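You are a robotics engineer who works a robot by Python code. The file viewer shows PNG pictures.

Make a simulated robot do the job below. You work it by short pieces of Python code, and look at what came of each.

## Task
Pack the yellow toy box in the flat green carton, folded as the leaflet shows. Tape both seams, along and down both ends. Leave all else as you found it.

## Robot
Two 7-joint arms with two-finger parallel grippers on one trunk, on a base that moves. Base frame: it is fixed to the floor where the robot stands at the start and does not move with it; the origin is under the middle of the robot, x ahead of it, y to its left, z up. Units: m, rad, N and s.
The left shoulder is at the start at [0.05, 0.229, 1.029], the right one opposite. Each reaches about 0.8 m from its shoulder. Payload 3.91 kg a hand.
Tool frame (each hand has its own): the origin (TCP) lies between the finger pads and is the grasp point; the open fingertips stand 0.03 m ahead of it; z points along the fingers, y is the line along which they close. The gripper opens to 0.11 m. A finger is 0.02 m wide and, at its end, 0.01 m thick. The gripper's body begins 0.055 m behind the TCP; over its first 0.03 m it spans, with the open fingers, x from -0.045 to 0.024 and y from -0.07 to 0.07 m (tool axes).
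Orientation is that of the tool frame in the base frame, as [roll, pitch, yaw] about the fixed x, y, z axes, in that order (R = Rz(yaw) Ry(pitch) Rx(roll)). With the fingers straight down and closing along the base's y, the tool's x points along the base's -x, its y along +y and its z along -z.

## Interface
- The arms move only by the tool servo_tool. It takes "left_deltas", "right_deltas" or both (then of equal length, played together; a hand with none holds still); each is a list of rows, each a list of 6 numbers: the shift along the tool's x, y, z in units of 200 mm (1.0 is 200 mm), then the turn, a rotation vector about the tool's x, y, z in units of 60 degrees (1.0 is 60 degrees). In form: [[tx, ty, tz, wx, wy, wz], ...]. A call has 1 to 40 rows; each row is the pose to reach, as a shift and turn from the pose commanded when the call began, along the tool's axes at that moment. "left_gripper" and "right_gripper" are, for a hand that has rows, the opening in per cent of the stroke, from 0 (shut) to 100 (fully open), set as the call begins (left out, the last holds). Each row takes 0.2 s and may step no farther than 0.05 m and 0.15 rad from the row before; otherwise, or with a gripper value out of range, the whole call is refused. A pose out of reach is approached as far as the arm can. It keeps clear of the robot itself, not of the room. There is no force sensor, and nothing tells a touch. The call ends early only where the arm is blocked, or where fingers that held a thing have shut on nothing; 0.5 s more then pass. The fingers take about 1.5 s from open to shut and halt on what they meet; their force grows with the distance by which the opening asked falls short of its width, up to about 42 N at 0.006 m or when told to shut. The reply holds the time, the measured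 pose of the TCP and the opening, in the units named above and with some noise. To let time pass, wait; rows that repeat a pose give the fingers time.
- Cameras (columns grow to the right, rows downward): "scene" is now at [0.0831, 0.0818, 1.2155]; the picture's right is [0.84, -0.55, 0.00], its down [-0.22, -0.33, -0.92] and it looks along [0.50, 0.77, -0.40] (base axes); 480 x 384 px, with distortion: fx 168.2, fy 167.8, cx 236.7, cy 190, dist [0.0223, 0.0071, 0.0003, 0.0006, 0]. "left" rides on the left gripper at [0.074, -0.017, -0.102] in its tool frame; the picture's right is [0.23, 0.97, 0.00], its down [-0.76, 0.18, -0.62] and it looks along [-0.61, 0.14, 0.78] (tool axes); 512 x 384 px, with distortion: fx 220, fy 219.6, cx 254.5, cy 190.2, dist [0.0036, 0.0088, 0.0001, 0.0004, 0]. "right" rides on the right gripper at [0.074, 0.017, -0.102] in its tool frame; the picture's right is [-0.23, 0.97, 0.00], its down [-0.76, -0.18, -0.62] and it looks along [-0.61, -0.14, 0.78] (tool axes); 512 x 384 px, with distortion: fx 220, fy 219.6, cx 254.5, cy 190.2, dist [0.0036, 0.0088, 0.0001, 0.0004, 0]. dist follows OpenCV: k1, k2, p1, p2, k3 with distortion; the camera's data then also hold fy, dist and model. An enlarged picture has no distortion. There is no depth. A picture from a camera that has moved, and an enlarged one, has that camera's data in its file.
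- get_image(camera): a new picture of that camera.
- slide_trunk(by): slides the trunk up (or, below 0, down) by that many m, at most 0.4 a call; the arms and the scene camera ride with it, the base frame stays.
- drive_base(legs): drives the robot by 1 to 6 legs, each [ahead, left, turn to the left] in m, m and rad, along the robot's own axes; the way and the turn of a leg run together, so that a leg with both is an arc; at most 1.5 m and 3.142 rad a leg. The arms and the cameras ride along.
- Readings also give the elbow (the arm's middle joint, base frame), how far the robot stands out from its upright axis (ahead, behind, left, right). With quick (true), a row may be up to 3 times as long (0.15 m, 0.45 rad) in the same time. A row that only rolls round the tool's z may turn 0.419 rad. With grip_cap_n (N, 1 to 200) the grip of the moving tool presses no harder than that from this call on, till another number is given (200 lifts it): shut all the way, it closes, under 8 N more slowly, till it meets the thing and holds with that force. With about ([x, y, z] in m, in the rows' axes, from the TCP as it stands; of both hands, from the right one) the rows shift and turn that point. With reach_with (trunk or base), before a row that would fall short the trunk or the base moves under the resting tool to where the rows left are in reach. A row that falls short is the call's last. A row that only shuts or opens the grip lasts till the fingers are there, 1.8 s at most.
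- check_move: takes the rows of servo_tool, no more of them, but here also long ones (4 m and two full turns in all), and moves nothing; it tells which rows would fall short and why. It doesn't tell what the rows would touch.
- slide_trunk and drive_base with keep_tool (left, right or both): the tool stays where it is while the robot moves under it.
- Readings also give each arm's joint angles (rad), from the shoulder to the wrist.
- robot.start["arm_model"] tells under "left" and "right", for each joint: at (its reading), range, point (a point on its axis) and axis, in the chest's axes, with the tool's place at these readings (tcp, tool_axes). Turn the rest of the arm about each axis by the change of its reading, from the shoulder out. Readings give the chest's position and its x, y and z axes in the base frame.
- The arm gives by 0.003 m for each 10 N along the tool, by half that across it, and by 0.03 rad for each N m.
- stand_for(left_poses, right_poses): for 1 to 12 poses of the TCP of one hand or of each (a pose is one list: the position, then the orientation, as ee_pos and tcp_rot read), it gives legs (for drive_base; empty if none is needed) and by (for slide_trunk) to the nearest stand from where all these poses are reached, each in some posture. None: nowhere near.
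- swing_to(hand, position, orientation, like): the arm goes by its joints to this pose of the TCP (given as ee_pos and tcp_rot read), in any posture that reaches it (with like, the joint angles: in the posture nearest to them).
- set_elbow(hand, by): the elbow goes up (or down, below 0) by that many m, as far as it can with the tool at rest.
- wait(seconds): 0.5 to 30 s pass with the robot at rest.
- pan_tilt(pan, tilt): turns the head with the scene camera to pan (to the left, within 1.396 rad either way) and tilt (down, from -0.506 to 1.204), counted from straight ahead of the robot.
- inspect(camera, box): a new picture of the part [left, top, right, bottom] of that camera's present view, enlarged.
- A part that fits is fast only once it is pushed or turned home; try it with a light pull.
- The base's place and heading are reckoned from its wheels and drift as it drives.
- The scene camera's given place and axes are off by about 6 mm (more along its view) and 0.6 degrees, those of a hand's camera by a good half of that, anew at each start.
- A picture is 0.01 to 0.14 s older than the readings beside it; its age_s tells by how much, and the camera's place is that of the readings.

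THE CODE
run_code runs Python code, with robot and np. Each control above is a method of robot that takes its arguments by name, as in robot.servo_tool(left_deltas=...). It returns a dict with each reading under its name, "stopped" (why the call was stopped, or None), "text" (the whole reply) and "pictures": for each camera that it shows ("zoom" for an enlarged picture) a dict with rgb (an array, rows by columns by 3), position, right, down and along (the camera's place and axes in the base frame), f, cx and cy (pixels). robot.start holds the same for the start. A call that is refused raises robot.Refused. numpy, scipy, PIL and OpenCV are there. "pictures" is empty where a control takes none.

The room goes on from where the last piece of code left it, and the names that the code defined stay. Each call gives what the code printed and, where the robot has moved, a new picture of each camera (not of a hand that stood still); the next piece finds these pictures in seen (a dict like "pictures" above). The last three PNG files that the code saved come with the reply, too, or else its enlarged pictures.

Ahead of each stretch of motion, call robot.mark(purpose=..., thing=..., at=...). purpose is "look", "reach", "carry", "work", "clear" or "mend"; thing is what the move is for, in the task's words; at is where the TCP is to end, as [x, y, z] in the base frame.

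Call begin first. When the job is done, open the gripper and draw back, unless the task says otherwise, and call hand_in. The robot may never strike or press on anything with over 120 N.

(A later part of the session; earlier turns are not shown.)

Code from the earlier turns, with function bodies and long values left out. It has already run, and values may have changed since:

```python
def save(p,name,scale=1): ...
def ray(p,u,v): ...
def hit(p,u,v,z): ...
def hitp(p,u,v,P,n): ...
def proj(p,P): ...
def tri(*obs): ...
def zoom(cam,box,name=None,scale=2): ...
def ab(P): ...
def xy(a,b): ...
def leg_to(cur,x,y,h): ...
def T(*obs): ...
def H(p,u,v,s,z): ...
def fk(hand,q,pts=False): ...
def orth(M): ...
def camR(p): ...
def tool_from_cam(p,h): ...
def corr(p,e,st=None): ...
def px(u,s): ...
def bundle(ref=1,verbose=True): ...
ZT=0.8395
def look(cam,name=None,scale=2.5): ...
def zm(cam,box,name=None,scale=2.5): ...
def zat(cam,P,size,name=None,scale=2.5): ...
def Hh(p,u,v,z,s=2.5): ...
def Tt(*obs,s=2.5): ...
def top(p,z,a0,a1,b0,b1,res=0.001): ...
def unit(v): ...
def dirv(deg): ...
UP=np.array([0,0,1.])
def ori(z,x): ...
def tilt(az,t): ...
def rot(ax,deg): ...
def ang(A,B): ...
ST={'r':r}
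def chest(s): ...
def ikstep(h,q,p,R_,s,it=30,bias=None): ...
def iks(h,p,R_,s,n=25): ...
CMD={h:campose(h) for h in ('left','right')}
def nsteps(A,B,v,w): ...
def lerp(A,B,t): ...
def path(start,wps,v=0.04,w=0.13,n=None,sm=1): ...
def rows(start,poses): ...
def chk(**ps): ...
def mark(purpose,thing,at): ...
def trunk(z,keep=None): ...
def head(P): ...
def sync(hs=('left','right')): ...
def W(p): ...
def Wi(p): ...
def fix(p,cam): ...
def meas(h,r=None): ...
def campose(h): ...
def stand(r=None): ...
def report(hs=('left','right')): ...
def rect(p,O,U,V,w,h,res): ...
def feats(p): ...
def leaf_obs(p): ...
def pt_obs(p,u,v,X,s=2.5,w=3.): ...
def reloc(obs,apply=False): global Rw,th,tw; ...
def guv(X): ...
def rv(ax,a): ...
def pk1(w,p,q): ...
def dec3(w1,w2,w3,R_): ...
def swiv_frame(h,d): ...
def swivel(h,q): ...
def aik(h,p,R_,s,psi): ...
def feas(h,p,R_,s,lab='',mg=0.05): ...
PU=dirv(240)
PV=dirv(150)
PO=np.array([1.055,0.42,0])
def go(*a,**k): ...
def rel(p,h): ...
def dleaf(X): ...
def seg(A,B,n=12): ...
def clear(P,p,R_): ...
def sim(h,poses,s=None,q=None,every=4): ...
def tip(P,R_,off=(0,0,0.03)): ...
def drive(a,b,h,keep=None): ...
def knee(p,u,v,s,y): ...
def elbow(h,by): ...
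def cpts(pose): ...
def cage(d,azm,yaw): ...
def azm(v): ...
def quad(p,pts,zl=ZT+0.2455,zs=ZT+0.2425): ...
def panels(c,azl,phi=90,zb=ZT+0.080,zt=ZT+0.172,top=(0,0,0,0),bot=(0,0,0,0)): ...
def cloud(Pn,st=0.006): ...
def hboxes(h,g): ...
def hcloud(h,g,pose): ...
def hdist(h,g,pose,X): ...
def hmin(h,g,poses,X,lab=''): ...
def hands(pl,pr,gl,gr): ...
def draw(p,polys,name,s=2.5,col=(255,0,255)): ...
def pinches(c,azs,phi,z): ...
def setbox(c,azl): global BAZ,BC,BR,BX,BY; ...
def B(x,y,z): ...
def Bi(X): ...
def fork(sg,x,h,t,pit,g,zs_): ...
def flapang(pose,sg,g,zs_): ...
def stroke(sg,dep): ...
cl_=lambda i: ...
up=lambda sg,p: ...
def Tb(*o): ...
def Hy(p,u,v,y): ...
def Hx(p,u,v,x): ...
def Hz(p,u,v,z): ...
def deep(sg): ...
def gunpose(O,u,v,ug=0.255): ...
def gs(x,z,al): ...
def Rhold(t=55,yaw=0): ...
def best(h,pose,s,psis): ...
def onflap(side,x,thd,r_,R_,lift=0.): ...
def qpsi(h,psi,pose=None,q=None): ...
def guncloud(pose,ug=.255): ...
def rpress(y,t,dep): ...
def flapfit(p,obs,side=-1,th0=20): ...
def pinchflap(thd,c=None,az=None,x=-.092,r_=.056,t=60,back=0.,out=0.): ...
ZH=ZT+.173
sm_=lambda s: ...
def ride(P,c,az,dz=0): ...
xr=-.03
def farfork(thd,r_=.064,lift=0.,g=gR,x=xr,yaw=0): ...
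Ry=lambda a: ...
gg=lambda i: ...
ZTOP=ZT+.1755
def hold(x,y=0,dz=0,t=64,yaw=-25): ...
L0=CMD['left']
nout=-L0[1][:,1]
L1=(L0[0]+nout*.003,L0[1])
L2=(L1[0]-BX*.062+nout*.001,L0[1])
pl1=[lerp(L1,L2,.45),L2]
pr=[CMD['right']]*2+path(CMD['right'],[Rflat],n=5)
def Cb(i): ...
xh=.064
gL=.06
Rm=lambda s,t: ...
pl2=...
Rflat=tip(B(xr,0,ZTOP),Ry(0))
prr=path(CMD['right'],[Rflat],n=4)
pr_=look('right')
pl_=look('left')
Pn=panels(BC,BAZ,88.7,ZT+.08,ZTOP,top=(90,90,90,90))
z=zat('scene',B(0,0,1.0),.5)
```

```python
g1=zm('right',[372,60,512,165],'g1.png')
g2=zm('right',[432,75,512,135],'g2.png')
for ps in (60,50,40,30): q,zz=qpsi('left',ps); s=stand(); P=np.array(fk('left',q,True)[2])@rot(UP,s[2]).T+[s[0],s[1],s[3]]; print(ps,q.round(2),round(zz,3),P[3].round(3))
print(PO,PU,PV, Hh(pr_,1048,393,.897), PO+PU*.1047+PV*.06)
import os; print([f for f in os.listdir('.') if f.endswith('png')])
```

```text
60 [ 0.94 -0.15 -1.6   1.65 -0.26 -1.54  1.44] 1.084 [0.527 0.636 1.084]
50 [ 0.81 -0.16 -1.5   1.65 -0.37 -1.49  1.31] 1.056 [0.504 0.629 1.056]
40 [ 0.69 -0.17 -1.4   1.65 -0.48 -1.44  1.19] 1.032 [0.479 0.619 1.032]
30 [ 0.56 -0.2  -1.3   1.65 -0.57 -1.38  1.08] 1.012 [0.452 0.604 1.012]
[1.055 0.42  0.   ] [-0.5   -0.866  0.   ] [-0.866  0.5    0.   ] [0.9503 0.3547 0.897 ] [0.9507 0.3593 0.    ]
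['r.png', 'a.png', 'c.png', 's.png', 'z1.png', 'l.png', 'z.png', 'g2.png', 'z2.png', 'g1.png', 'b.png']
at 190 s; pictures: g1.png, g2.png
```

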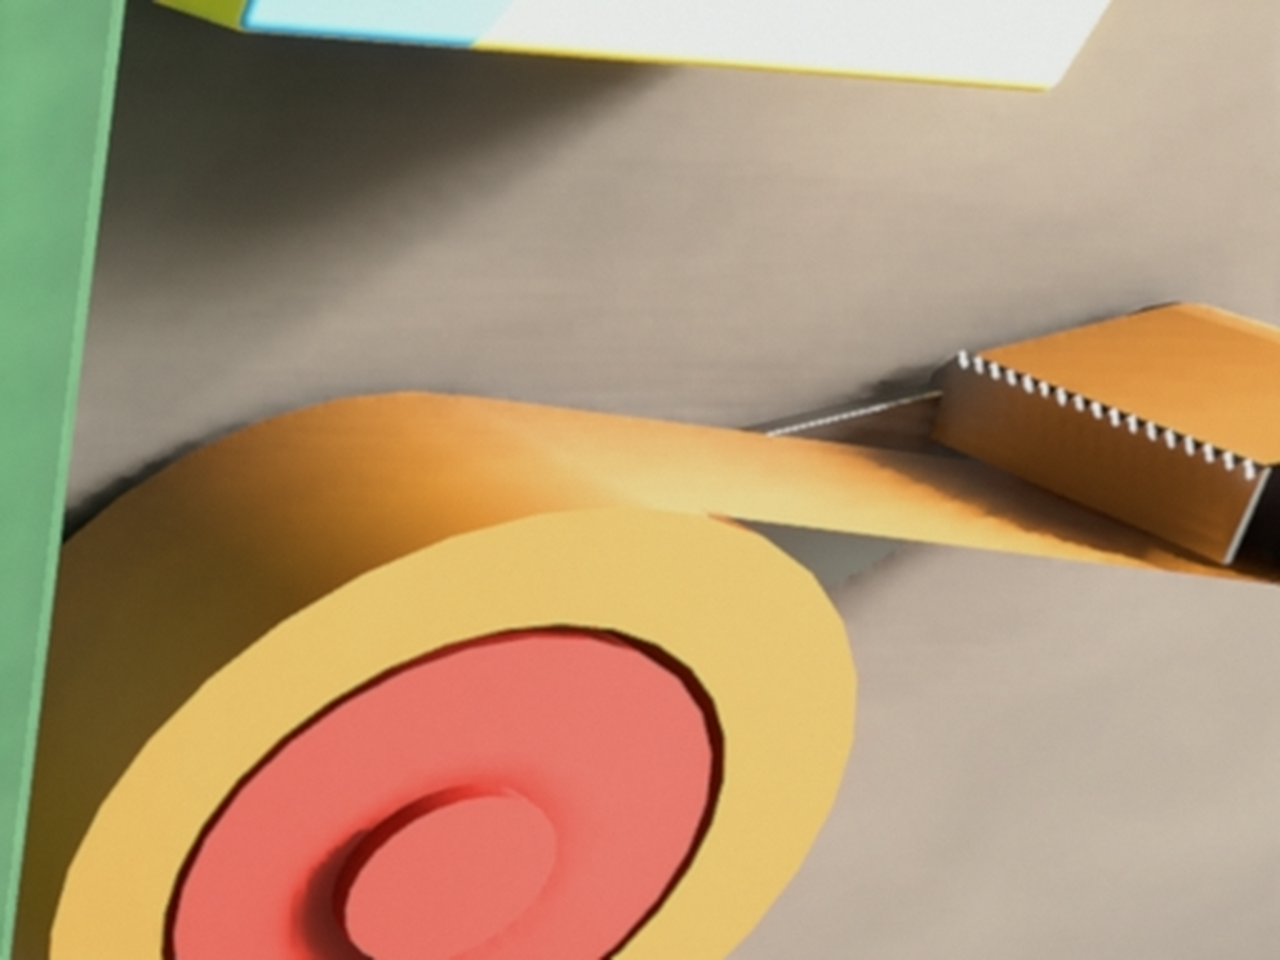

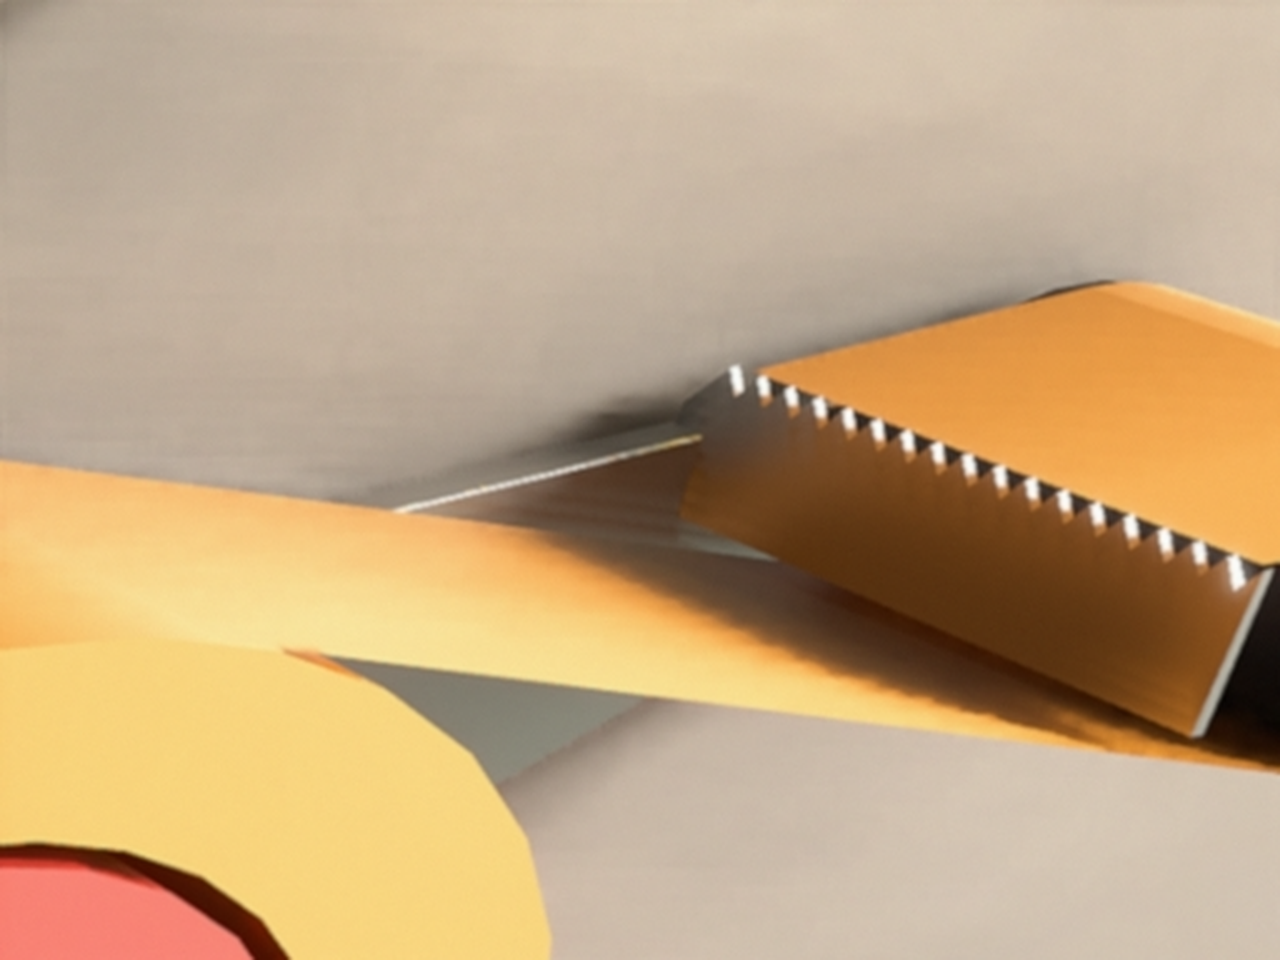

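```python
UG=.25; gunpose.__defaults__=(UG,); guncloud.__defaults__=(UG,)
GP=gunpose(PO+UP*.869,PU,PV)
def pitchG(P,a,up=0): 
    "the lying gun's grip pose, tipped by a about the roller's axis across"
    O=P[0]+P[1]@[0,0,UG]; Q=rot(P[1][:,1],-a); return O+Q@(P[0]-O)+UP*up,Q@P[1]
print(pitchG(GP,30)[1][:,2])
pre=(GP[0]+UP*.055+PU*.02,rot(GP[1][:,1],-14)@GP[1])
R0=CMD['right']
pa=path(R0,[(R0[0]+UP*.035+BY*.02,R0[1]),(B(.07,.10,ZTOP+.07),lerp(R0,pre,.45)[1]),(np.array([.885,.225,1.0]),lerp(R0,pre,.8)[1]),pre],w=.14)
q=sim('right',pa+path(pre,[GP],n=3),every=4)
CARTON=cloud(panels(BC,BAZ,88.7,ZT+.08,ZTOP,top=(90,90,90,90)),.005)
hmin('right',.05,pa[1:]+[GP],CARTON); hmin('right',.05,pa,hcloud('left',gL,hold(xh)),'hands')
XW=.113+.0126
pc=path(GP,[pitchG(GP,15,.025),pitchG(GP,45,.07),gs(-.05,ZTOP+.05,0),gs(-XW-.014,ZTOP+.035,9),gs(-XW-.014,ZTOP-.055,11)],w=.14)
q=sim('right',pc,q=q,every=3)
from scipy.spatial import cKDTree
def dmin(A,Bc): return cKDTree(Bc).query(A)[0].min()
TOY=np.stack(np.meshgrid(np.linspace(.875,.975,12),np.linspace(.46,.61,16),[.86,.89]),-1).reshape(-1,3)
print([(round(dmin(guncloud(p),CARTON)*1e3),round(dmin(guncloud(p),TOY)*1e3),round(dleaf(guncloud(p)).min()*1e3),round((guncloud(p)[:,2].min()-ZT)*1e3)) for p in pc])
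pt=path(pc[-1],[gs(-XW,ZTOP-.055,11),gs(-XW,ZTOP,11),gs(-.113,ZTOP+.0126,10),gs(-.02,ZTOP+.0126,5),gs(.113,ZTOP+.0126,-42),gs(XW,ZTOP,-50),gs(XW,ZTOP-.07,-52),gs(XW+.01,ZTOP-.07,-15)],sm=0)
q=sim('right',pt,q=q,every=3)
```

```text
[ 0.433  0.75  -0.5  ]
0 [0.747 0.417 1.071] q [ 2.04  0.42 -2.19  1.74 -1.18  1.09 -0.53] psi 123 elb [0.66 0.15 1.38] wr [0.75 0.41 1.26] 
4 [0.832 0.363 1.084] q [ 1.94  0.8  -2.12  1.67 -1.13  0.81 -0.72] psi 112 elb [0.64 0.04 1.34] wr [0.81 0.28 1.25] 
8 [0.878 0.252 1.017] q [ 1.39  1.15 -1.78  1.51 -0.59  0.55 -1.44] psi 103 elb [ 0.58 -0.04  1.23] wr [0.82 0.11 1.12] 
12 [0.896 0.208 0.906] q [ 0.7   0.93 -1.27  0.98  0.18  0.84 -2.27] psi 99 elb [ 0.56 -0.    1.11] wr [0.8  0.05 0.94] 
14 [0.902 0.219 0.869] q [ 0.68  0.65 -1.21  0.51  0.22  1.17 -2.36] psi 94 elb [0.58 0.07 1.07] wr [0.81 0.05 0.87] 
right leaflet clearance [0.498 0.216 0.144] [0 0 0]
 right {'f+': (36, 0), 'f-': (-4, 6), 'F+': (56, 5), 'F-': (14, 6), 'body': (57, 6), 'side': (92, 5), 'wrist': (108, 6), 'cam': (126, 7)}
hands right {'f+': (51, 0), 'f-': (22, 2), 'F+': (59, 0), 'F-': (22, 0), 'body': (37, 0), 'side': (77, 0), 'wrist': (82, 0), 'cam': (118, 0)}
0 [0.904 0.223 0.909] q [ 0.71  0.87 -1.25  0.94  0.19  0.86 -2.28] psi 97 elb [0.57 0.01 1.11] wr [0.81 0.06 0.93] 
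3 [0.92  0.25  1.023] q [ 1.36  1.1  -1.77  1.4  -0.31  0.45 -1.51] psi 104 elb [ 0.59 -0.03  1.23] wr [0.84 0.1  1.11] 
6 [0.922 0.294 1.125] q [ 2.08  0.86 -2.36  1.49 -0.73  0.57 -0.64] psi 119 elb [0.62 0.02 1.35] wr [0.85 0.18 1.26] 
9 [0.85  0.355 1.194] q [ 2.46  0.56 -2.57  1.68 -0.79  0.71  0.06] psi 135 elb [0.59 0.09 1.46] wr [0.79 0.29 1.36] 
12 [0.773 0.416 1.261] q [ 2.62  0.28 -2.49  1.62 -0.57  1.06  0.43] psi 147 elb [0.55 0.16 1.52] wr [0.74 0.39 1.45] 
15 [0.706 0.49  1.308] q [ 2.65 -0.01 -2.39  1.37 -0.36  1.42  0.68] psi 159 elb [0.53 0.25 1.53] wr [0.7 0.5 1.5] 
18 [0.676 0.584 1.273] q [ 2.54 -0.33 -2.36  1.1  -0.33  1.51  0.8 ] psi 167 elb [0.52 0.35 1.49] wr [0.67 0.61 1.46] 
20 [0.672 0.597 1.199] q [ 2.45 -0.4  -2.39  1.17 -0.37  1.37  0.87] psi 167 elb [0.53 0.37 1.47] wr [0.66 0.63 1.39] 
right leaflet clearance [0.456 0.271 0.138] [20 20 20]
[(55, 44, 276, 9), (56, 44, 268, 19), (57, 47, 259, 27), (61, 49, 249, 36), (66, 58, 240, 47), (69, 69, 229, 60), (64, 68, 211, 72), (52, 62, 186, 82), (42, 65, 161, 93), (32, 74, 137, 106), (23, 85, 117, 121), (18, 102, 102, 138), (2, 122, 95, 157), (4, 150, 99, 179), (23, 182, 108, 198), (31, 201, 109, 207), (29, 207, 102, 205), (23, 206, 93, 198), (15, 197, 83, 179), (15, 179, 66, 146), (15, 161, 47, 108)]
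0 [0.676 0.583 1.225] q [ 2.49 -0.36 -2.38  1.18 -0.36  1.41  0.84] psi 167 elb [0.53 0.36 1.48] wr [0.67 0.62 1.41] 
3 [0.7   0.504 1.272] q [ 2.61 -0.1  -2.4   1.39 -0.39  1.39  0.74] psi 162 elb [0.53 0.28 1.52] wr [0.69 0.53 1.46] 
6 [0.735 0.391 1.266] q [ 2.66  0.3  -2.51  1.64 -0.45  1.24  0.56] psi 148 elb [0.55 0.16 1.52] wr [0.74 0.38 1.45] 
9 [0.769 0.279 1.252] q [ 2.62  0.76 -2.56  1.65 -0.53  1.29  0.34] psi 124 elb [0.55 0.03 1.46] wr [0.79 0.21 1.43] 
12 [0.803 0.167 1.238] q [ 2.5   1.03 -2.55  1.37 -0.46  1.52  0.01] psi 111 elb [ 0.55 -0.03  1.39] wr [0.84 0.05 1.39] 
15 [0.823 0.101 1.161] q [ 2.17  1.1  -2.52  1.08 -0.29  1.63 -0.33] psi 117 elb [ 0.57 -0.03  1.34] wr [ 0.87 -0.04  1.28] 
18 [0.809 0.15  1.153] q [ 2.35  1.1  -2.56  1.4  -0.54  1.39 -0.1 ] psi 114 elb [ 0.56 -0.04  1.36] wr [0.84 0.04 1.3 ] 
21 [0.785 0.225 1.195] q [ 2.53  0.88 -2.56  1.68 -0.78  1.29  0.33] psi 119 elb [0.56 0.   1.42] wr [0.8  0.18 1.38] 
right leaflet clearance [0.473 0.291 0.151] [0 0 0]
at 190 s; pictures: none, as the robot has not moved
```

```python
print(np.round(robot.start['arm_model']['right']['range'],2).tolist())
def joints(h,q,s): return np.array(fk(h,q,True)[2])@rot(UP,s[2]).T+[s[0],s[1],s[3]]
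s0=stand()
for s in (s0,[.277,.41,22,1.25],[.277,.45,18,1.24]):
  print(s)
  for lab,P in (('start',gs(-XW-.01,ZTOP-.055,11)),('edge',gs(-XW,ZTOP+.02,10)),('end',gs(XW,ZTOP-.07,-52)),('pick',GP)):
    for ps in (100,130,160):
        m,_,q=best('right',P,s,[ps]); print(' ',lab,ps,round(m,2),None if q is None else (q.round(2),joints('right',q,s)[3].round(2)))
  m,_,q=best('left',hold(xh),s,[40]); print('  left',round(m,2),q.round(2),joints('left',q,s)[3].round(2))
```

```text
[[-1.15, 2.97], [-0.4, 2.57], [-2.57, 2.57], [0.03, 2.51], [-2.86, 2.86], [-2.01, 2.01], [-3.0, 3.0]]
[ 0.2772  0.4103 13.2464  1.2635]
  start 100 0.16 (array([ 1.86, -0.15, -1.54,  1.18, -1.35,  1.85,  1.27]), array([0.65, 0.33, 1.35]))
  start 130 0.21 (array([ 2.15, -0.2 , -1.93,  1.18, -0.94,  1.58,  1.15]), array([0.61, 0.33, 1.42]))
  start 160 0.06 (array([ 2.4 , -0.34, -2.31,  1.18, -0.48,  1.39,  0.93]), array([0.55, 0.36, 1.47]))
  edge 100 0.04 (array([ 1.98, -0.13, -1.46,  1.1 , -1.29,  1.96,  1.21]), array([0.64, 0.32, 1.39]))
  edge 130 0.25 (array([ 2.25, -0.16, -1.87,  1.1 , -0.88,  1.72,  1.07]), array([0.6 , 0.32, 1.45]))
  edge 160 0.12 (array([ 2.49, -0.28, -2.27,  1.1 , -0.44,  1.55,  0.86]), array([0.54, 0.34, 1.49]))
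  end 100 0.33 (array([ 1.71,  1.2 , -1.87,  1.05, -0.56,  1.67, -0.24]), array([ 0.57, -0.05,  1.28]))
  end 130 -0.16 (array([ 2.14,  1.02, -2.72,  1.05, -0.12,  1.58, -0.49]), array([ 0.59, -0.02,  1.34]))
  end 160 -1 None
  pick 100 0.48 (array([ 0.71,  0.65, -1.32,  0.51,  0.33,  1.17, -2.38]), array([0.58, 0.07, 1.07]))
  pick 130 0.48 (array([ 0.87,  0.65, -1.93,  0.51,  0.88,  1.25, -2.5 ]), array([0.61, 0.08, 1.09]))
  pick 160 0.06 (array([ 0.99,  0.57, -2.51,  0.51,  1.4 ,  1.37, -2.56]), array([0.62, 0.1 , 1.1 ]))
  left 0.23 [ 0.68 -0.17 -1.4   1.64 -0.48 -1.43  1.21] [0.48 0.62 1.03]
[0.277, 0.41, 22, 1.25]
  start 100 0.14 (array([ 1.89,  0.05, -1.55,  1.35, -1.3 ,  1.86,  1.39]), array([0.68, 0.33, 1.35]))
  start 130 0.39 (array([ 2.21, -0.01, -1.98,  1.35, -0.91,  1.57,  1.24]), array([0.64, 0.33, 1.43]))
  start 160 0.2 (array([ 2.47, -0.19, -2.37,  1.35, -0.47,  1.36,  0.99]), array([0.57, 0.36, 1.48]))
  edge 100 0.03 (array([ 2.01,  0.07, -1.48,  1.26, -1.22,  1.98,  1.33]), array([0.67, 0.32, 1.38]))
  edge 130 0.3 (array([ 2.31,  0.03, -1.93,  1.26, -0.84,  1.71,  1.16]), array([0.62, 0.31, 1.45]))
  edge 160 0.22 (array([ 2.57, -0.13, -2.34,  1.26, -0.43,  1.53,  0.92]), array([0.55, 0.33, 1.5 ]))
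  end 100 0.13 (array([ 2.28,  1.45, -2.44,  1.18, -0.55,  1.67, -0.22]), array([ 0.57, -0.05,  1.27]))
  end 130 -1 None
  end 160 -1 None
  pick 100 -1 None
  pick 130 0.38 (array([ 0.77,  0.95, -1.76,  0.83,  0.87,  1.18, -2.62]), array([0.62, 0.04, 1.11]))
  pick 160 0.1 (array([ 1.05,  0.84, -2.46,  0.83,  1.38,  1.37, -2.72]), array([0.66, 0.08, 1.13]))
  left 0.11 [ 0.69 -0.29 -1.45  1.56 -0.44 -1.36  1.17] [0.45 0.61 1.03]
[0.277, 0.45, 18, 1.24]
  start 100 0.13 (array([ 1.91,  0.09, -1.53,  1.43, -1.28,  1.87,  1.37]), array([0.68, 0.33, 1.35]))
  start 130 0.43 (array([ 2.25,  0.03, -1.96,  1.43, -0.91,  1.56,  1.21]), array([0.63, 0.33, 1.43]))
  start 160 0.22 (array([ 2.53, -0.15, -2.34,  1.43, -0.48,  1.34,  0.95]), array([0.55, 0.36, 1.48]))
  edge 100 0.02 (array([ 2.03,  0.1 , -1.46,  1.33, -1.2 ,  1.99,  1.3 ]), array([0.66, 0.32, 1.38]))
  edge 130 0.3 (array([ 2.35,  0.07, -1.91,  1.33, -0.83,  1.71,  1.13]), array([0.61, 0.32, 1.45]))
  edge 160 0.24 (array([ 2.62, -0.1 , -2.33,  1.33, -0.43,  1.52,  0.86]), array([0.54, 0.34, 1.5 ]))
  end 100 0.21 (array([ 1.93,  1.33, -2.07,  0.99, -0.56,  1.8 , -0.29]), array([ 0.57, -0.01,  1.26]))
  end 130 -0.38 (array([ 2.36,  1.13, -2.95,  0.99, -0.14,  1.71, -0.53]), array([0.59, 0.02, 1.32]))
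  end 160 -1 None
  pick 100 0.66 (array([ 0.55,  0.87, -1.09,  0.7 ,  0.25,  1.16, -2.34]), array([0.58, 0.07, 1.06]))
  pick 130 0.49 (array([ 0.82,  0.89, -1.79,  0.7 ,  0.8 ,  1.25, -2.51]), array([0.61, 0.08, 1.09]))
  pick 160 0.11 (array([ 1.04,  0.8 , -2.46,  0.7 ,  1.32,  1.41, -2.6 ]), array([0.64, 0.1 , 1.11]))
  left 0.04 [ 0.71 -0.37 -1.44  1.48 -0.45 -1.41  1.2 ] [0.47 0.62 1.03]
at 190 s; pictures: none, as the robot has not moved
```

```python
pa=path(R0,[(R0[0]+UP*.03+BY*.015,R0[1]),(B(.06,.115,ZTOP+.07),lerp(R0,pre,.45)[1]),(np.array([.90,.235,1.02]),lerp(R0,pre,.8)[1]),pre],w=.14)
hmin('right',.05,pa[1:],CARTON); hmin('right',.05,pa,hcloud('left',gL,hold(xh)),'hands'); print(min(min(hdist('right',.05,p,guncloud(GP)).values()) for p in pa))
sim('right',pa+path(pre,[GP],n=3),every=20); assert ST['short']==0
xh=.062; H=hold(xh,0,-.0025)
mark('work','seam of the green carton',H[0])
elbow('left',qpsi('left',40)[1]-Wi(ST['r']['left_elbow'])[2])
go(left=[H],quiet=True)
mark('reach','tape gun',GP[0])
go(right=pa,rg=.05); report()
pr_=look('right','r.png'); z=zat('scene',B(0,0,1.0),.6); draw(z,Pn[[0,1,2,7]],'z.png')
def gunlines(P):
    u=-P[1][:,2]; w=P[1][:,0]; v=np.cross(u,w); O=P[0]-UG*u-.032*v; t=np.linspace(0,2*np.pi,25); G=lambda a,b,c:O+a*u+b*v+c*w
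    return [[G(.1047+.055*np.cos(a),.06+.055*np.sin(a),.026) for a in t],[G(.0126*np.cos(a),.0126*np.sin(a),.0275) for a in t],[G(.0126*np.cos(a),.0126*np.sin(a),-.0275) for a in t],[G(.168,.021,.018),G(.293,.021,.018),G(.293,.043,.018),G(.168,.043,.018)],[G(.011,.025,.0275),G(.011,.025,-.0275)]]
draw(rel(pr_,'right'),gunlines(GP),'r.png')
```

```text
right {'f+': (32, 0), 'f-': (15, 6), 'F+': (59, 0), 'F-': (23, 7), 'body': (59, 6), 'side': (93, 6), 'wrist': (107, 6), 'cam': (134, 7)}
hands right {'f+': (49, 0), 'f-': (23, 1), 'F+': (57, 0), 'F-': (20, 0), 'body': (33, 0), 'side': (74, 0), 'wrist': (78, 0), 'cam': (114, 0)}
0.024710904522132725
0 [0.745 0.416 1.068] q [ 2.04  0.43 -2.19  1.75 -1.18  1.08 -0.52] psi 123 elb [0.66 0.15 1.38] wr [0.74 0.41 1.26] 
15 [0.902 0.219 0.869] q [ 0.67  0.64 -1.17  0.51  0.19  1.16 -2.35] psi 93 elb [0.58 0.07 1.06] wr [0.81 0.05 0.87] 
right leaflet clearance [0.498 0.217 0.144] [0 0 0]
elbow None [] psi 42 [ 0.72 -0.18 -1.42  1.64 -0.44 -1.46  1.22]
right cmd [0.8923 0.2022 0.924 ] | meas [ 1.5 -0.2 -0.2] cam [ 0.6 -0.  -0.4] fk [ 3.3 -2.7  1.2] rot [ 0.1 -0.1 -0.2] open 0.0499 elb [ 0.56 -0.02  1.13] q [ 0.75  1.02 -1.29  1.11  0.09  0.74 -2.16]
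t 195.3 stand [ 0.2772  0.4103 13.2464  1.2632]
left cmd [0.7292 0.3294 1.0322] | meas [0.7 0.9 3.2] cam [-0.2 -0.6  2.5] fk [ 1.7 -2.8  3.4] rot [-0.2 -0.4  0.1] open 0.0597 elb [0.48 0.63 1.04] q [ 0.71 -0.17 -1.43  1.63 -0.47 -1.44  1.24]
right cmd [0.8923 0.2022 0.924 ] | meas [ 1.5 -0.2 -0.2] cam [ 0.6 -0.  -0.4] fk [ 3.3 -2.7  1.2] rot [ 0.1 -0.1 -0.2] open 0.0499 elb [ 0.56 -0.02  1.13] q [ 0.75  1.02 -1.29  1.11  0.09  0.74 -2.16]
t 195.3 stand [ 0.2772  0.4103 13.2464  1.2632]
at 195 s; pictures: scene, right, left, z.png, r.png
```

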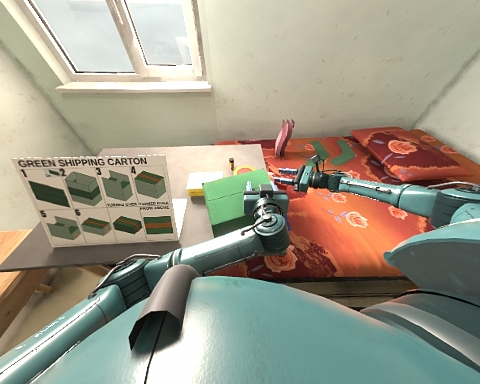

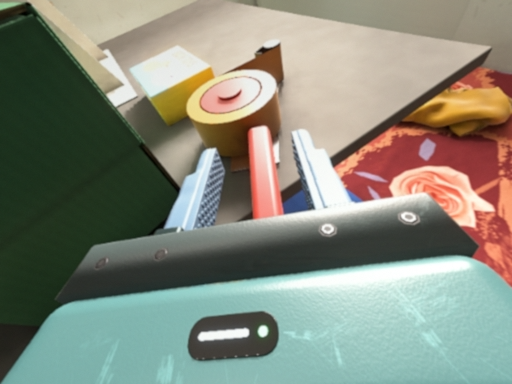

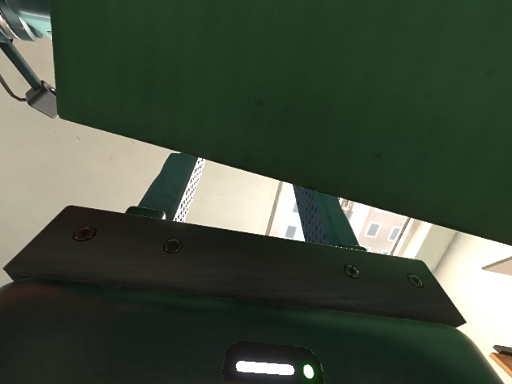

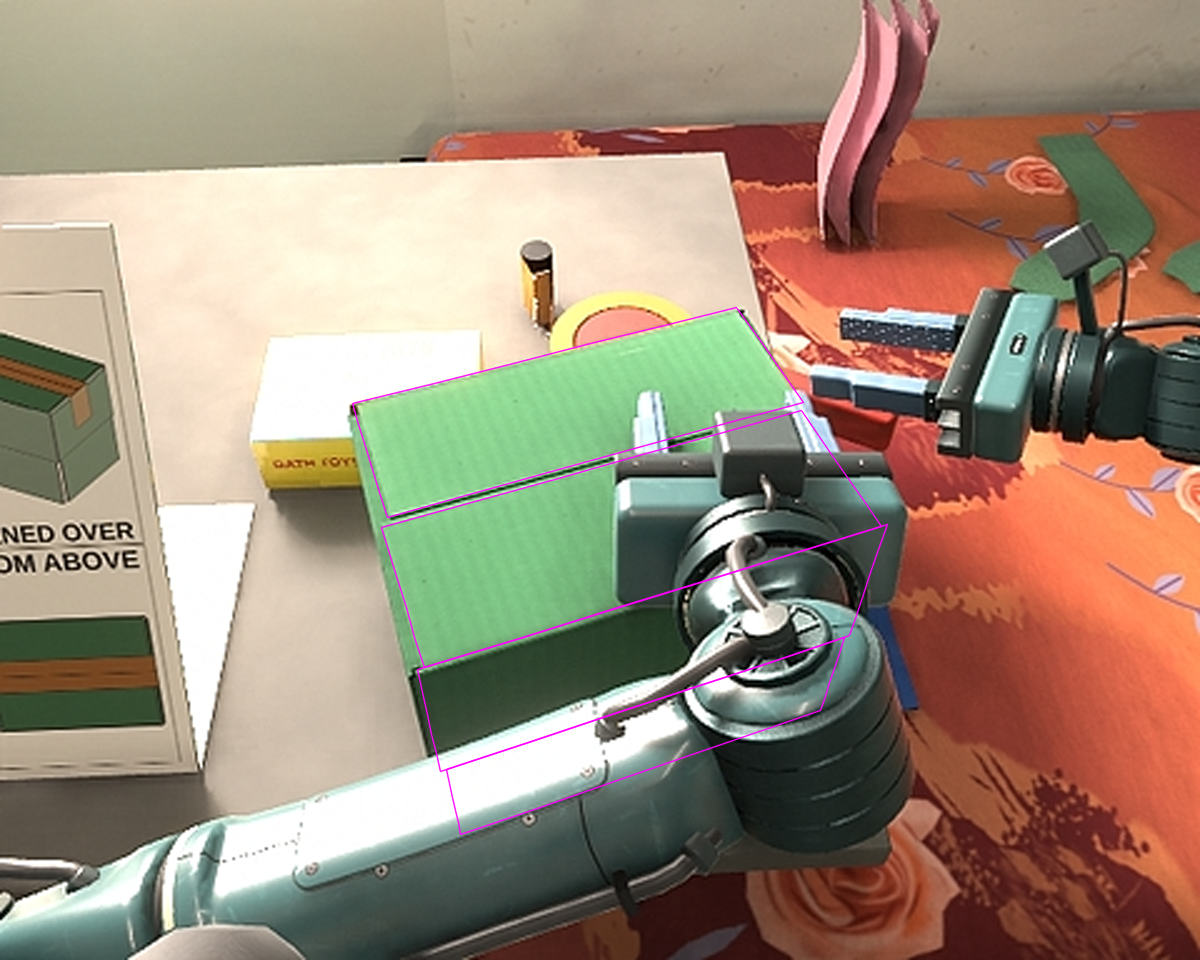

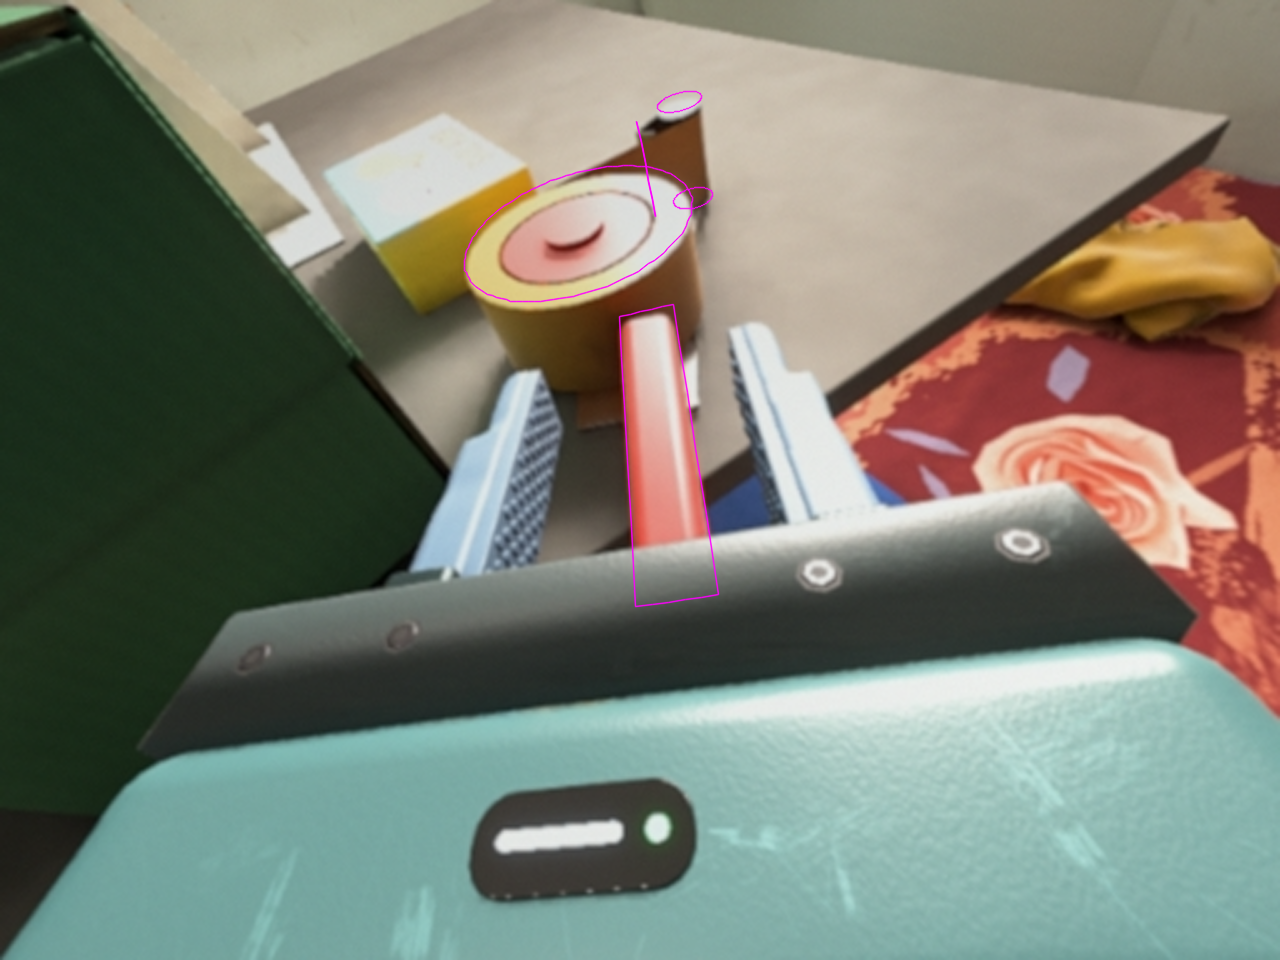

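```python
X,e=Tt((z,537,249),(pr_,679,109)); print('roller top',X,e,(X-PO)@PU,(X-PO)@PV)
print('handle end',(Hh(z,893,420,.887)-PO)@PU)
GP=gunpose(PO+PU*.002+UP*.8685,PU,PV)
pd=path(CMD['right'],[(GP[0]+UP*.015+PU*.008,GP[1]),GP],n=4)
go(right=pd,rg=.04,quiet=True)
go(right=[GP],rg=0)
pr_=look('right'); draw(rel(pr_,'right'),gunlines(GP),'r.png'); gref=zat('right',PO+UP*.88,.14,'g1.png'); z=zat('scene',GP[0],.35,'z.png')
```

```text
roller top [1.0549 0.416  0.8962] 0.0021 0.0035313847342786204 -0.0019348129574428639
handle end 0.29578818665785467
right cmd [0.9013 0.2178 0.8685] | meas [ 1.6 -2.7 -0.6] cam [-0.7 -1.9  0.2] fk [ 2.3 -4.3 -0.4] rot [ 0.1 -0.   0.1] open 0.022 elb [0.58 0.08 1.06] q [ 0.68  0.63 -1.17  0.46  0.17  1.2  -2.33]
t 197.3 stand [ 0.2772  0.4103 13.2464  1.2631]
at 197 s; pictures: scene, right, r.png, g1.png, z.png
```

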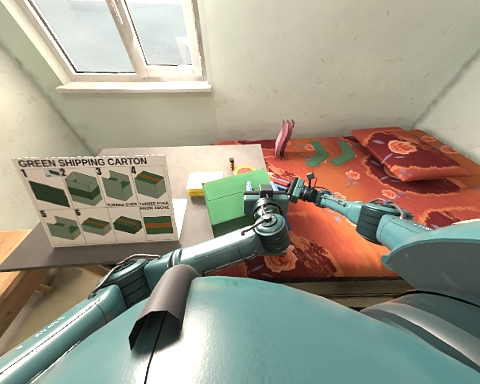

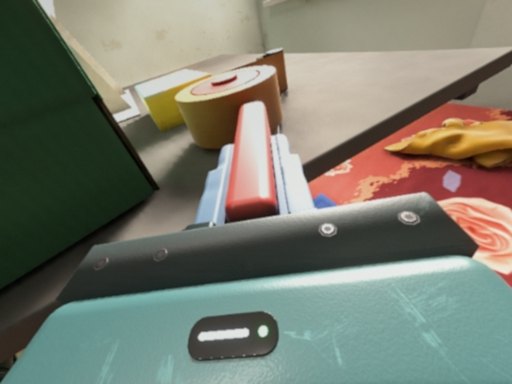

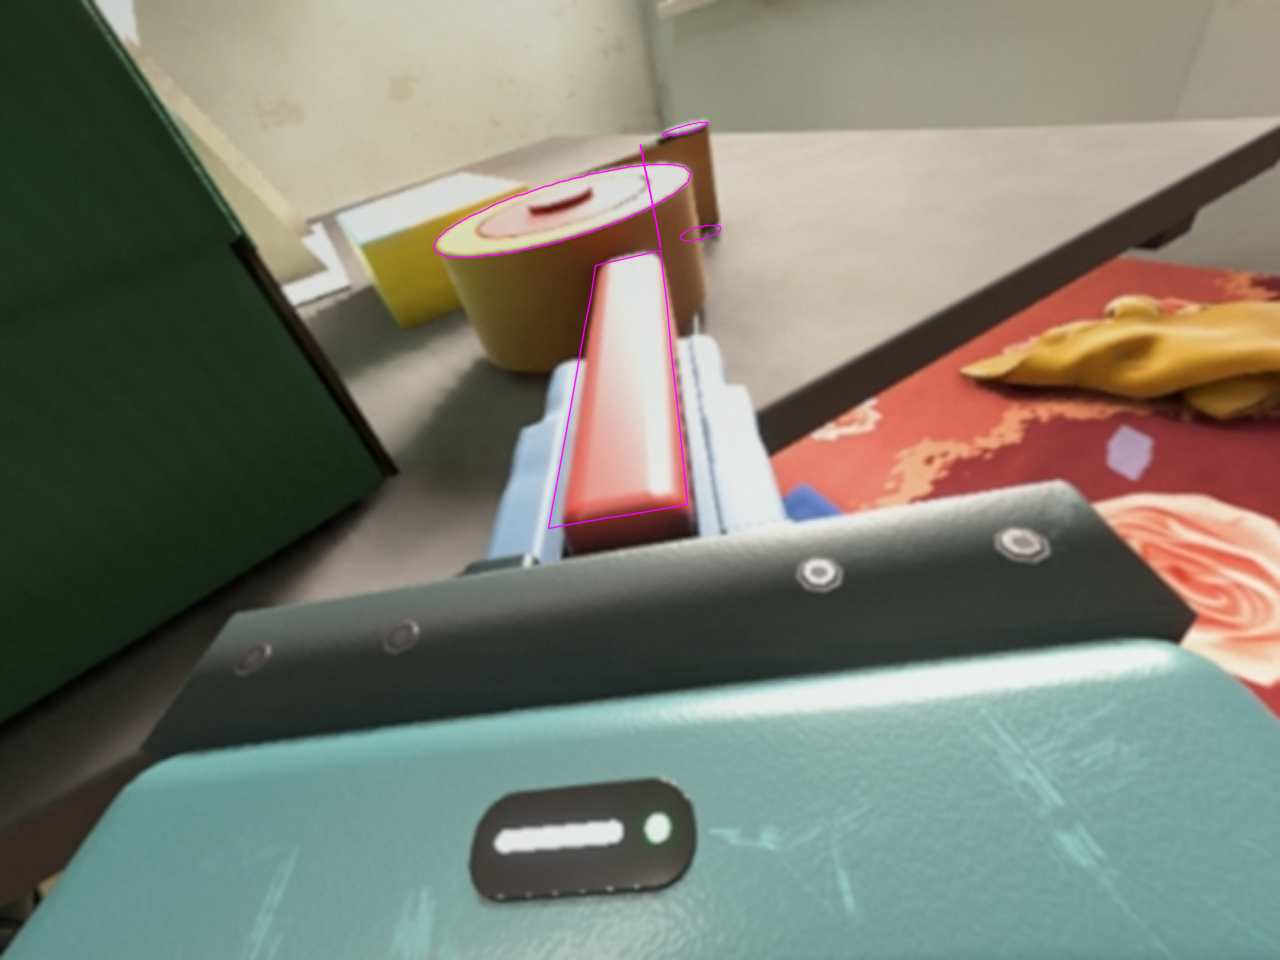

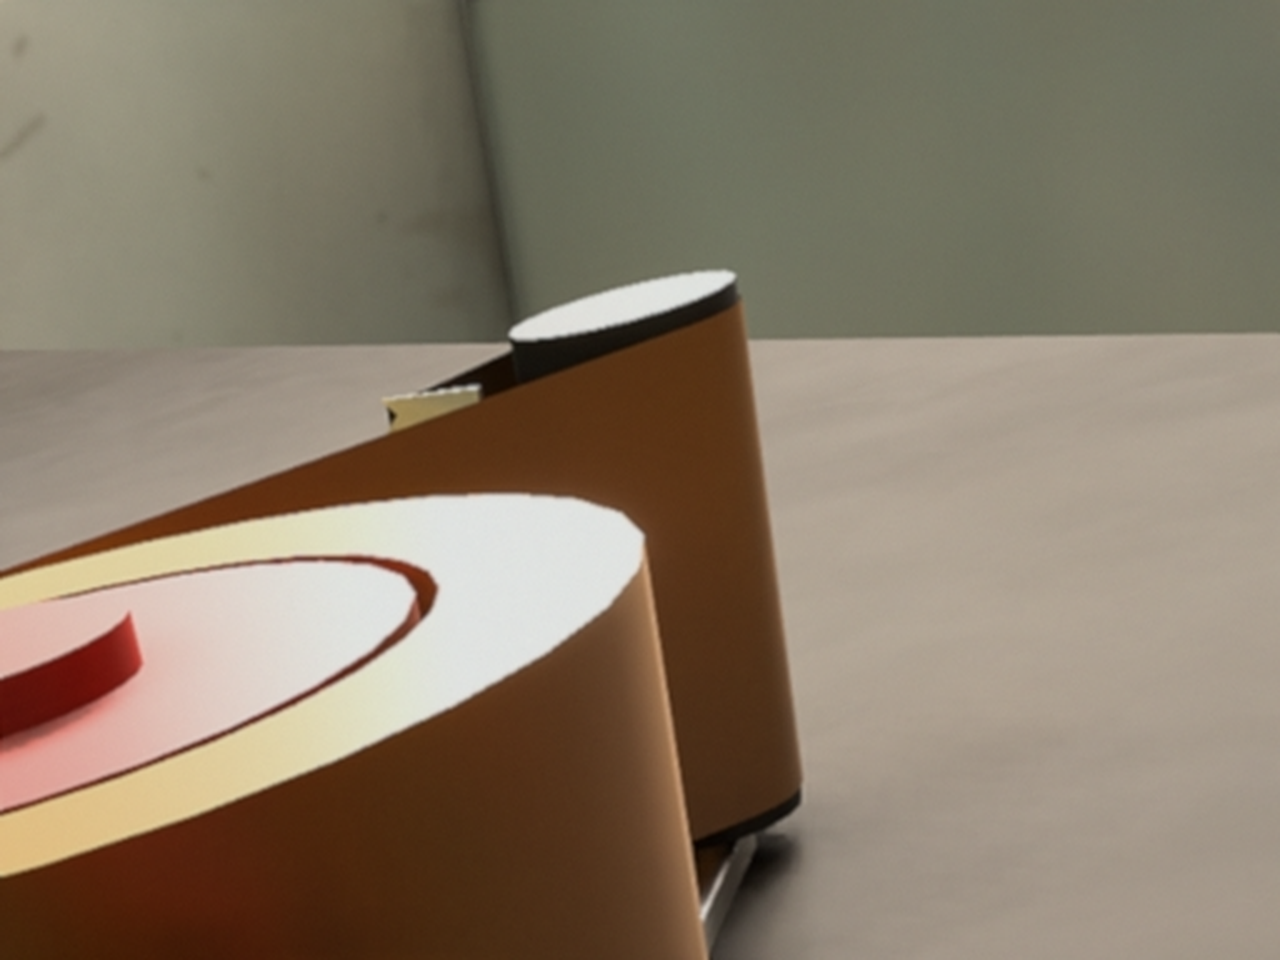

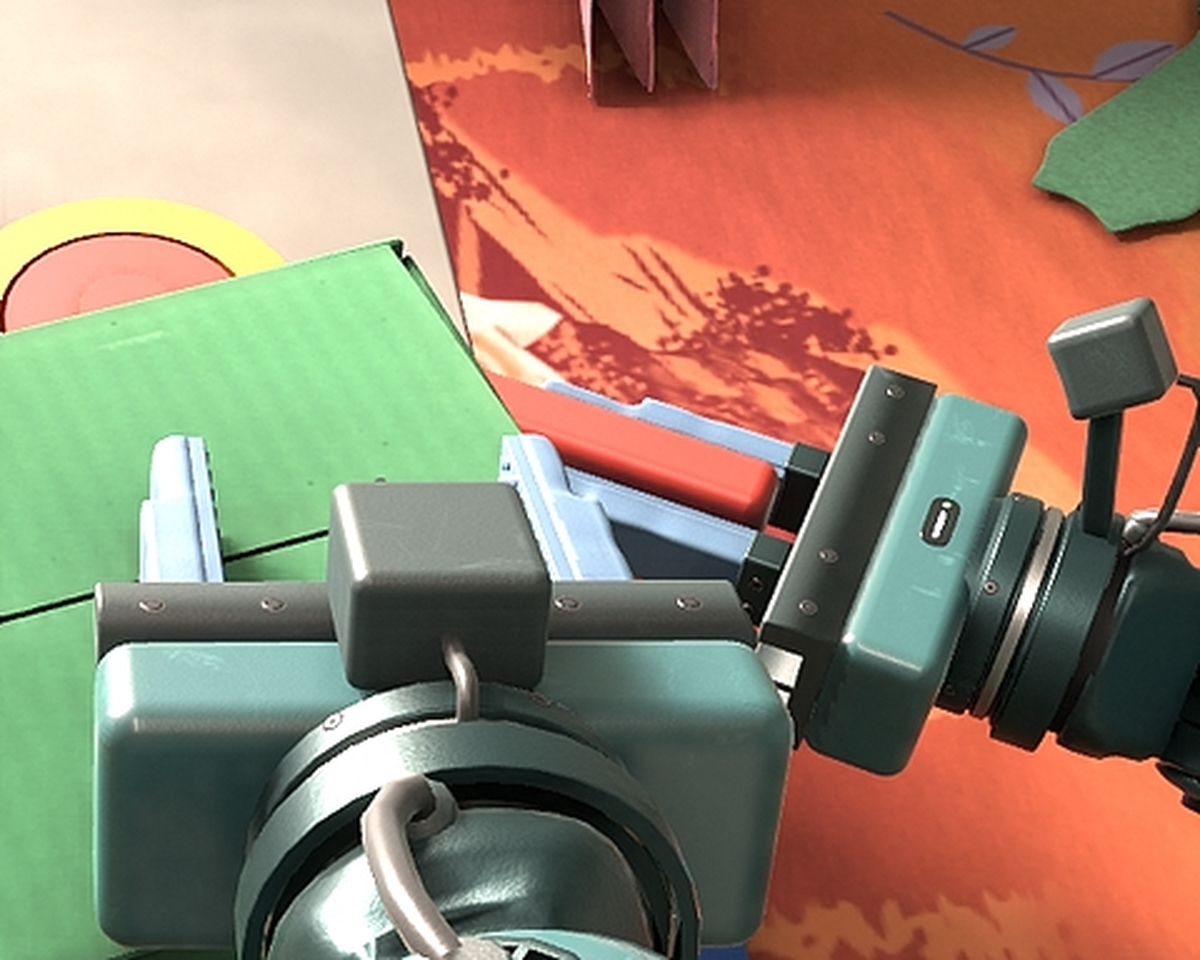

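```python
def intool(p,u,v,h='right',zz=UG):
    q=rel(p,h); P=CMD[h]; return (hitp(q,px(u,2.5),px(v,2.5),P[0]+P[1][:,2]*zz,P[1][:,2])-P[0])@P[1]
RREF=intool(gref,622,305); print('roller top in tool',RREF,'blade',intool(gref,384,399,zz=UG-.011))
def gat(O,R_): return tip(O,R_,(0,.032,UG))
print(gat(PO+PU*.002+UP*.8685,GP[1])[0],GP[0])
G1=gs(-XW-.012,ZTOP+.035,9)
pc=path(GP,[pitchG(GP,12,.025),gat([1.045,.425,.93],pitchG(GP,40)[1]),gat([.90,.47,1.06],lerp(pitchG(GP,40),G1,.6)[1]),G1],w=.14)
q=sim('right',pc,every=4); assert ST['short']==0
print([(round(dmin(guncloud(p),CARTON)*1e3),round(dmin(guncloud(p),TOY)*1e3),round(dleaf(guncloud(p)).min()*1e3)) for p in pc])
assert min(dmin(guncloud(p),CARTON) for p in pc)>.02 and min(dleaf(guncloud(p)).min() for p in pc)>.04
mark('carry','tape gun',G1[0])
go(right=pc)
def rollerzoom(name='g1.png',size=.14): P=CMD['right']; return zat('right',P[0]+P[1]@[.011,.032,UG],size,name)
g1=rollerzoom(); z=zat('scene',B(-.08,0,1.08),.6); draw(z,list(Pn[[0,1,7]])+gunlines(CMD['right']),'z.png')
```

```text
roller top in tool [0.0278 0.0329 0.25  ] blade [0.0266 0.007  0.239 ]
[0.9013 0.2178 0.8685] [0.9013 0.2178 0.8685]
0 [0.903 0.22  0.908] q [ 0.68  0.87 -1.19  0.93  0.15  0.87 -2.27] psi 95 elb [0.57 0.01 1.1 ] wr [0.81 0.06 0.93] 
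4 [0.917 0.264 1.059] q [ 1.65  1.08 -1.99  1.49 -0.59  0.44 -1.11] psi 107 elb [ 0.6  -0.02  1.27] wr [0.84 0.13 1.16] 
8 [0.875 0.352 1.178] q [ 2.38  0.65 -2.54  1.69 -0.9   0.53 -0.04] psi 130 elb [0.6  0.07 1.44] wr [0.8  0.26 1.33] 
12 [0.813 0.45  1.284] q [ 2.57  0.21 -2.45  1.47 -0.65  1.02  0.35] psi 148 elb [0.56 0.19 1.51] wr [0.76 0.42 1.46] 
16 [0.704 0.559 1.293] q [ 2.56 -0.22 -2.35  1.16 -0.4   1.45  0.71] psi 163 elb [0.53 0.32 1.51] wr [0.68 0.58 1.48] 
17 [0.675 0.587 1.292] q [ 2.53 -0.33 -2.33  1.03 -0.34  1.58  0.8 ] psi 166 elb [0.52 0.35 1.49] wr [0.67 0.61 1.48] 
right leaflet clearance [0.487 0.35  0.184] [17 16 15]
[(54, 46, 277), (54, 46, 268), (53, 47, 256), (55, 48, 245), (57, 57, 233), (57, 58, 217), (55, 57, 194), (55, 56, 168), (59, 65, 143), (64, 81, 119), (69, 99, 99), (76, 120, 82), (73, 137, 67), (49, 147, 48), (20, 156, 39), (18, 163, 48), (19, 182, 66), (31, 211, 88)]
Traceback (most recent call last):
  File "code97", line 10, in <module>
    assert min(dmin(guncloud(p),CARTON) for p in pc)>.02 and min(dleaf(guncloud(p)).min() for p in pc)>.04
           ^^^^^^^^^^^^^^^^^^^^^^^^^^^^^^^^^^^^^^^^^^^^^^^^^^^^^^^^^^^^^^^^^^^^^^^^^^^^^^^^^^^^^^^^^^^^^^^
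AssertionError
at 197 s; pictures: none, as the robot has not moved
```

```python
pc=path(GP,[pitchG(GP,12,.025),gat([1.045,.425,.93],pitchG(GP,40)[1]),gat([.87,.445,1.075],lerp(pitchG(GP,40),G1,.65)[1]),G1],w=.14)
q=sim('right',pc,every=40); assert ST['short']==0
print([(round(dmin(guncloud(p),CARTON)*1e3),round(dleaf(guncloud(p)).min()*1e3),round(dmin(guncloud(p),hcloud('left',gL,CMD['left']))*1e3)) for p in pc])
assert min(dmin(guncloud(p),CARTON) for p in pc)>.02 and min(dleaf(guncloud(p)).min() for p in pc)>.04
mark('carry','tape gun',G1[0])
go(right=pc)
elbow('right',qpsi('right',130)[1]-Wi(ST['r']['right_elbow'])[2]); report()
def rollerzoom(name='g1.png',size=.14): P=CMD['right']; return zat('right',P[0]+P[1]@[.011,.032,UG],size,name)
g1=rollerzoom(); z=zat('scene',B(-.08,0,1.08),.6); draw(z,list(Pn[[0,1,7]])+gunlines(CMD['right']),'z.png')
```

```text
0 [0.903 0.22  0.907] q [ 0.67  0.86 -1.19  0.92  0.15  0.88 -2.27] psi 95 elb [0.57 0.01 1.1 ] wr [0.81 0.06 0.93] 
18 [0.675 0.587 1.292] q [ 2.53 -0.33 -2.33  1.03 -0.35  1.58  0.8 ] psi 165 elb [0.52 0.35 1.49] wr [0.67 0.61 1.48] 
right leaflet clearance [0.487 0.353 0.194] [18 18 17]
[(54, 278, 167), (54, 268, 157), (53, 258, 146), (55, 246, 143), (57, 236, 142), (57, 222, 133), (54, 202, 117), (50, 179, 106), (51, 156, 104), (54, 135, 112), (58, 116, 128), (64, 101, 128), (64, 91, 124), (51, 82, 109), (36, 68, 92), (29, 60, 86), (26, 64, 91), (24, 74, 92), (31, 88, 106)]
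right cmd [0.6749 0.5866 1.2919] | meas [-1.1 -2.   1.3] cam [-0.7 -1.2  1.1] fk [-0.2 -3.4  1.6] rot [-0.  -0.1 -0.2] open 0.0219 elb [0.56 0.33 1.47] q [ 2.38 -0.22 -2.04  1.04 -0.66  1.67  0.96]
t 201.8 stand [ 0.2772  0.4102 13.2464  1.2617]
elbow None [] psi 134 [ 2.3  -0.18 -1.9   1.04 -0.81  1.73  1.03]
left cmd [0.7292 0.3294 1.0322] | meas [0.9 1.3 3.1] cam [ 0.1 -0.2  2.4] fk [ 1.7 -2.6  3. ] rot [-0.2 -0.3  0.1] open 0.0597 elb [0.48 0.63 1.03] q [ 0.71 -0.17 -1.43  1.64 -0.46 -1.44  1.24]
right cmd [0.6749 0.5866 1.2919] | meas [ 0.5 -1.3  0.4] cam [-0.7 -0.4  1.1] fk [ 1.  -3.1  1.4] rot [-0.  -0.1 -0. ] open 0.0219 elb [0.58 0.32 1.45] q [ 2.3  -0.18 -1.9   1.04 -0.81  1.73  1.03]
t 202.5 stand [ 0.2772  0.4103 13.2464  1.2615]
at 203 s; pictures: scene, right, g1.png, z.png
```

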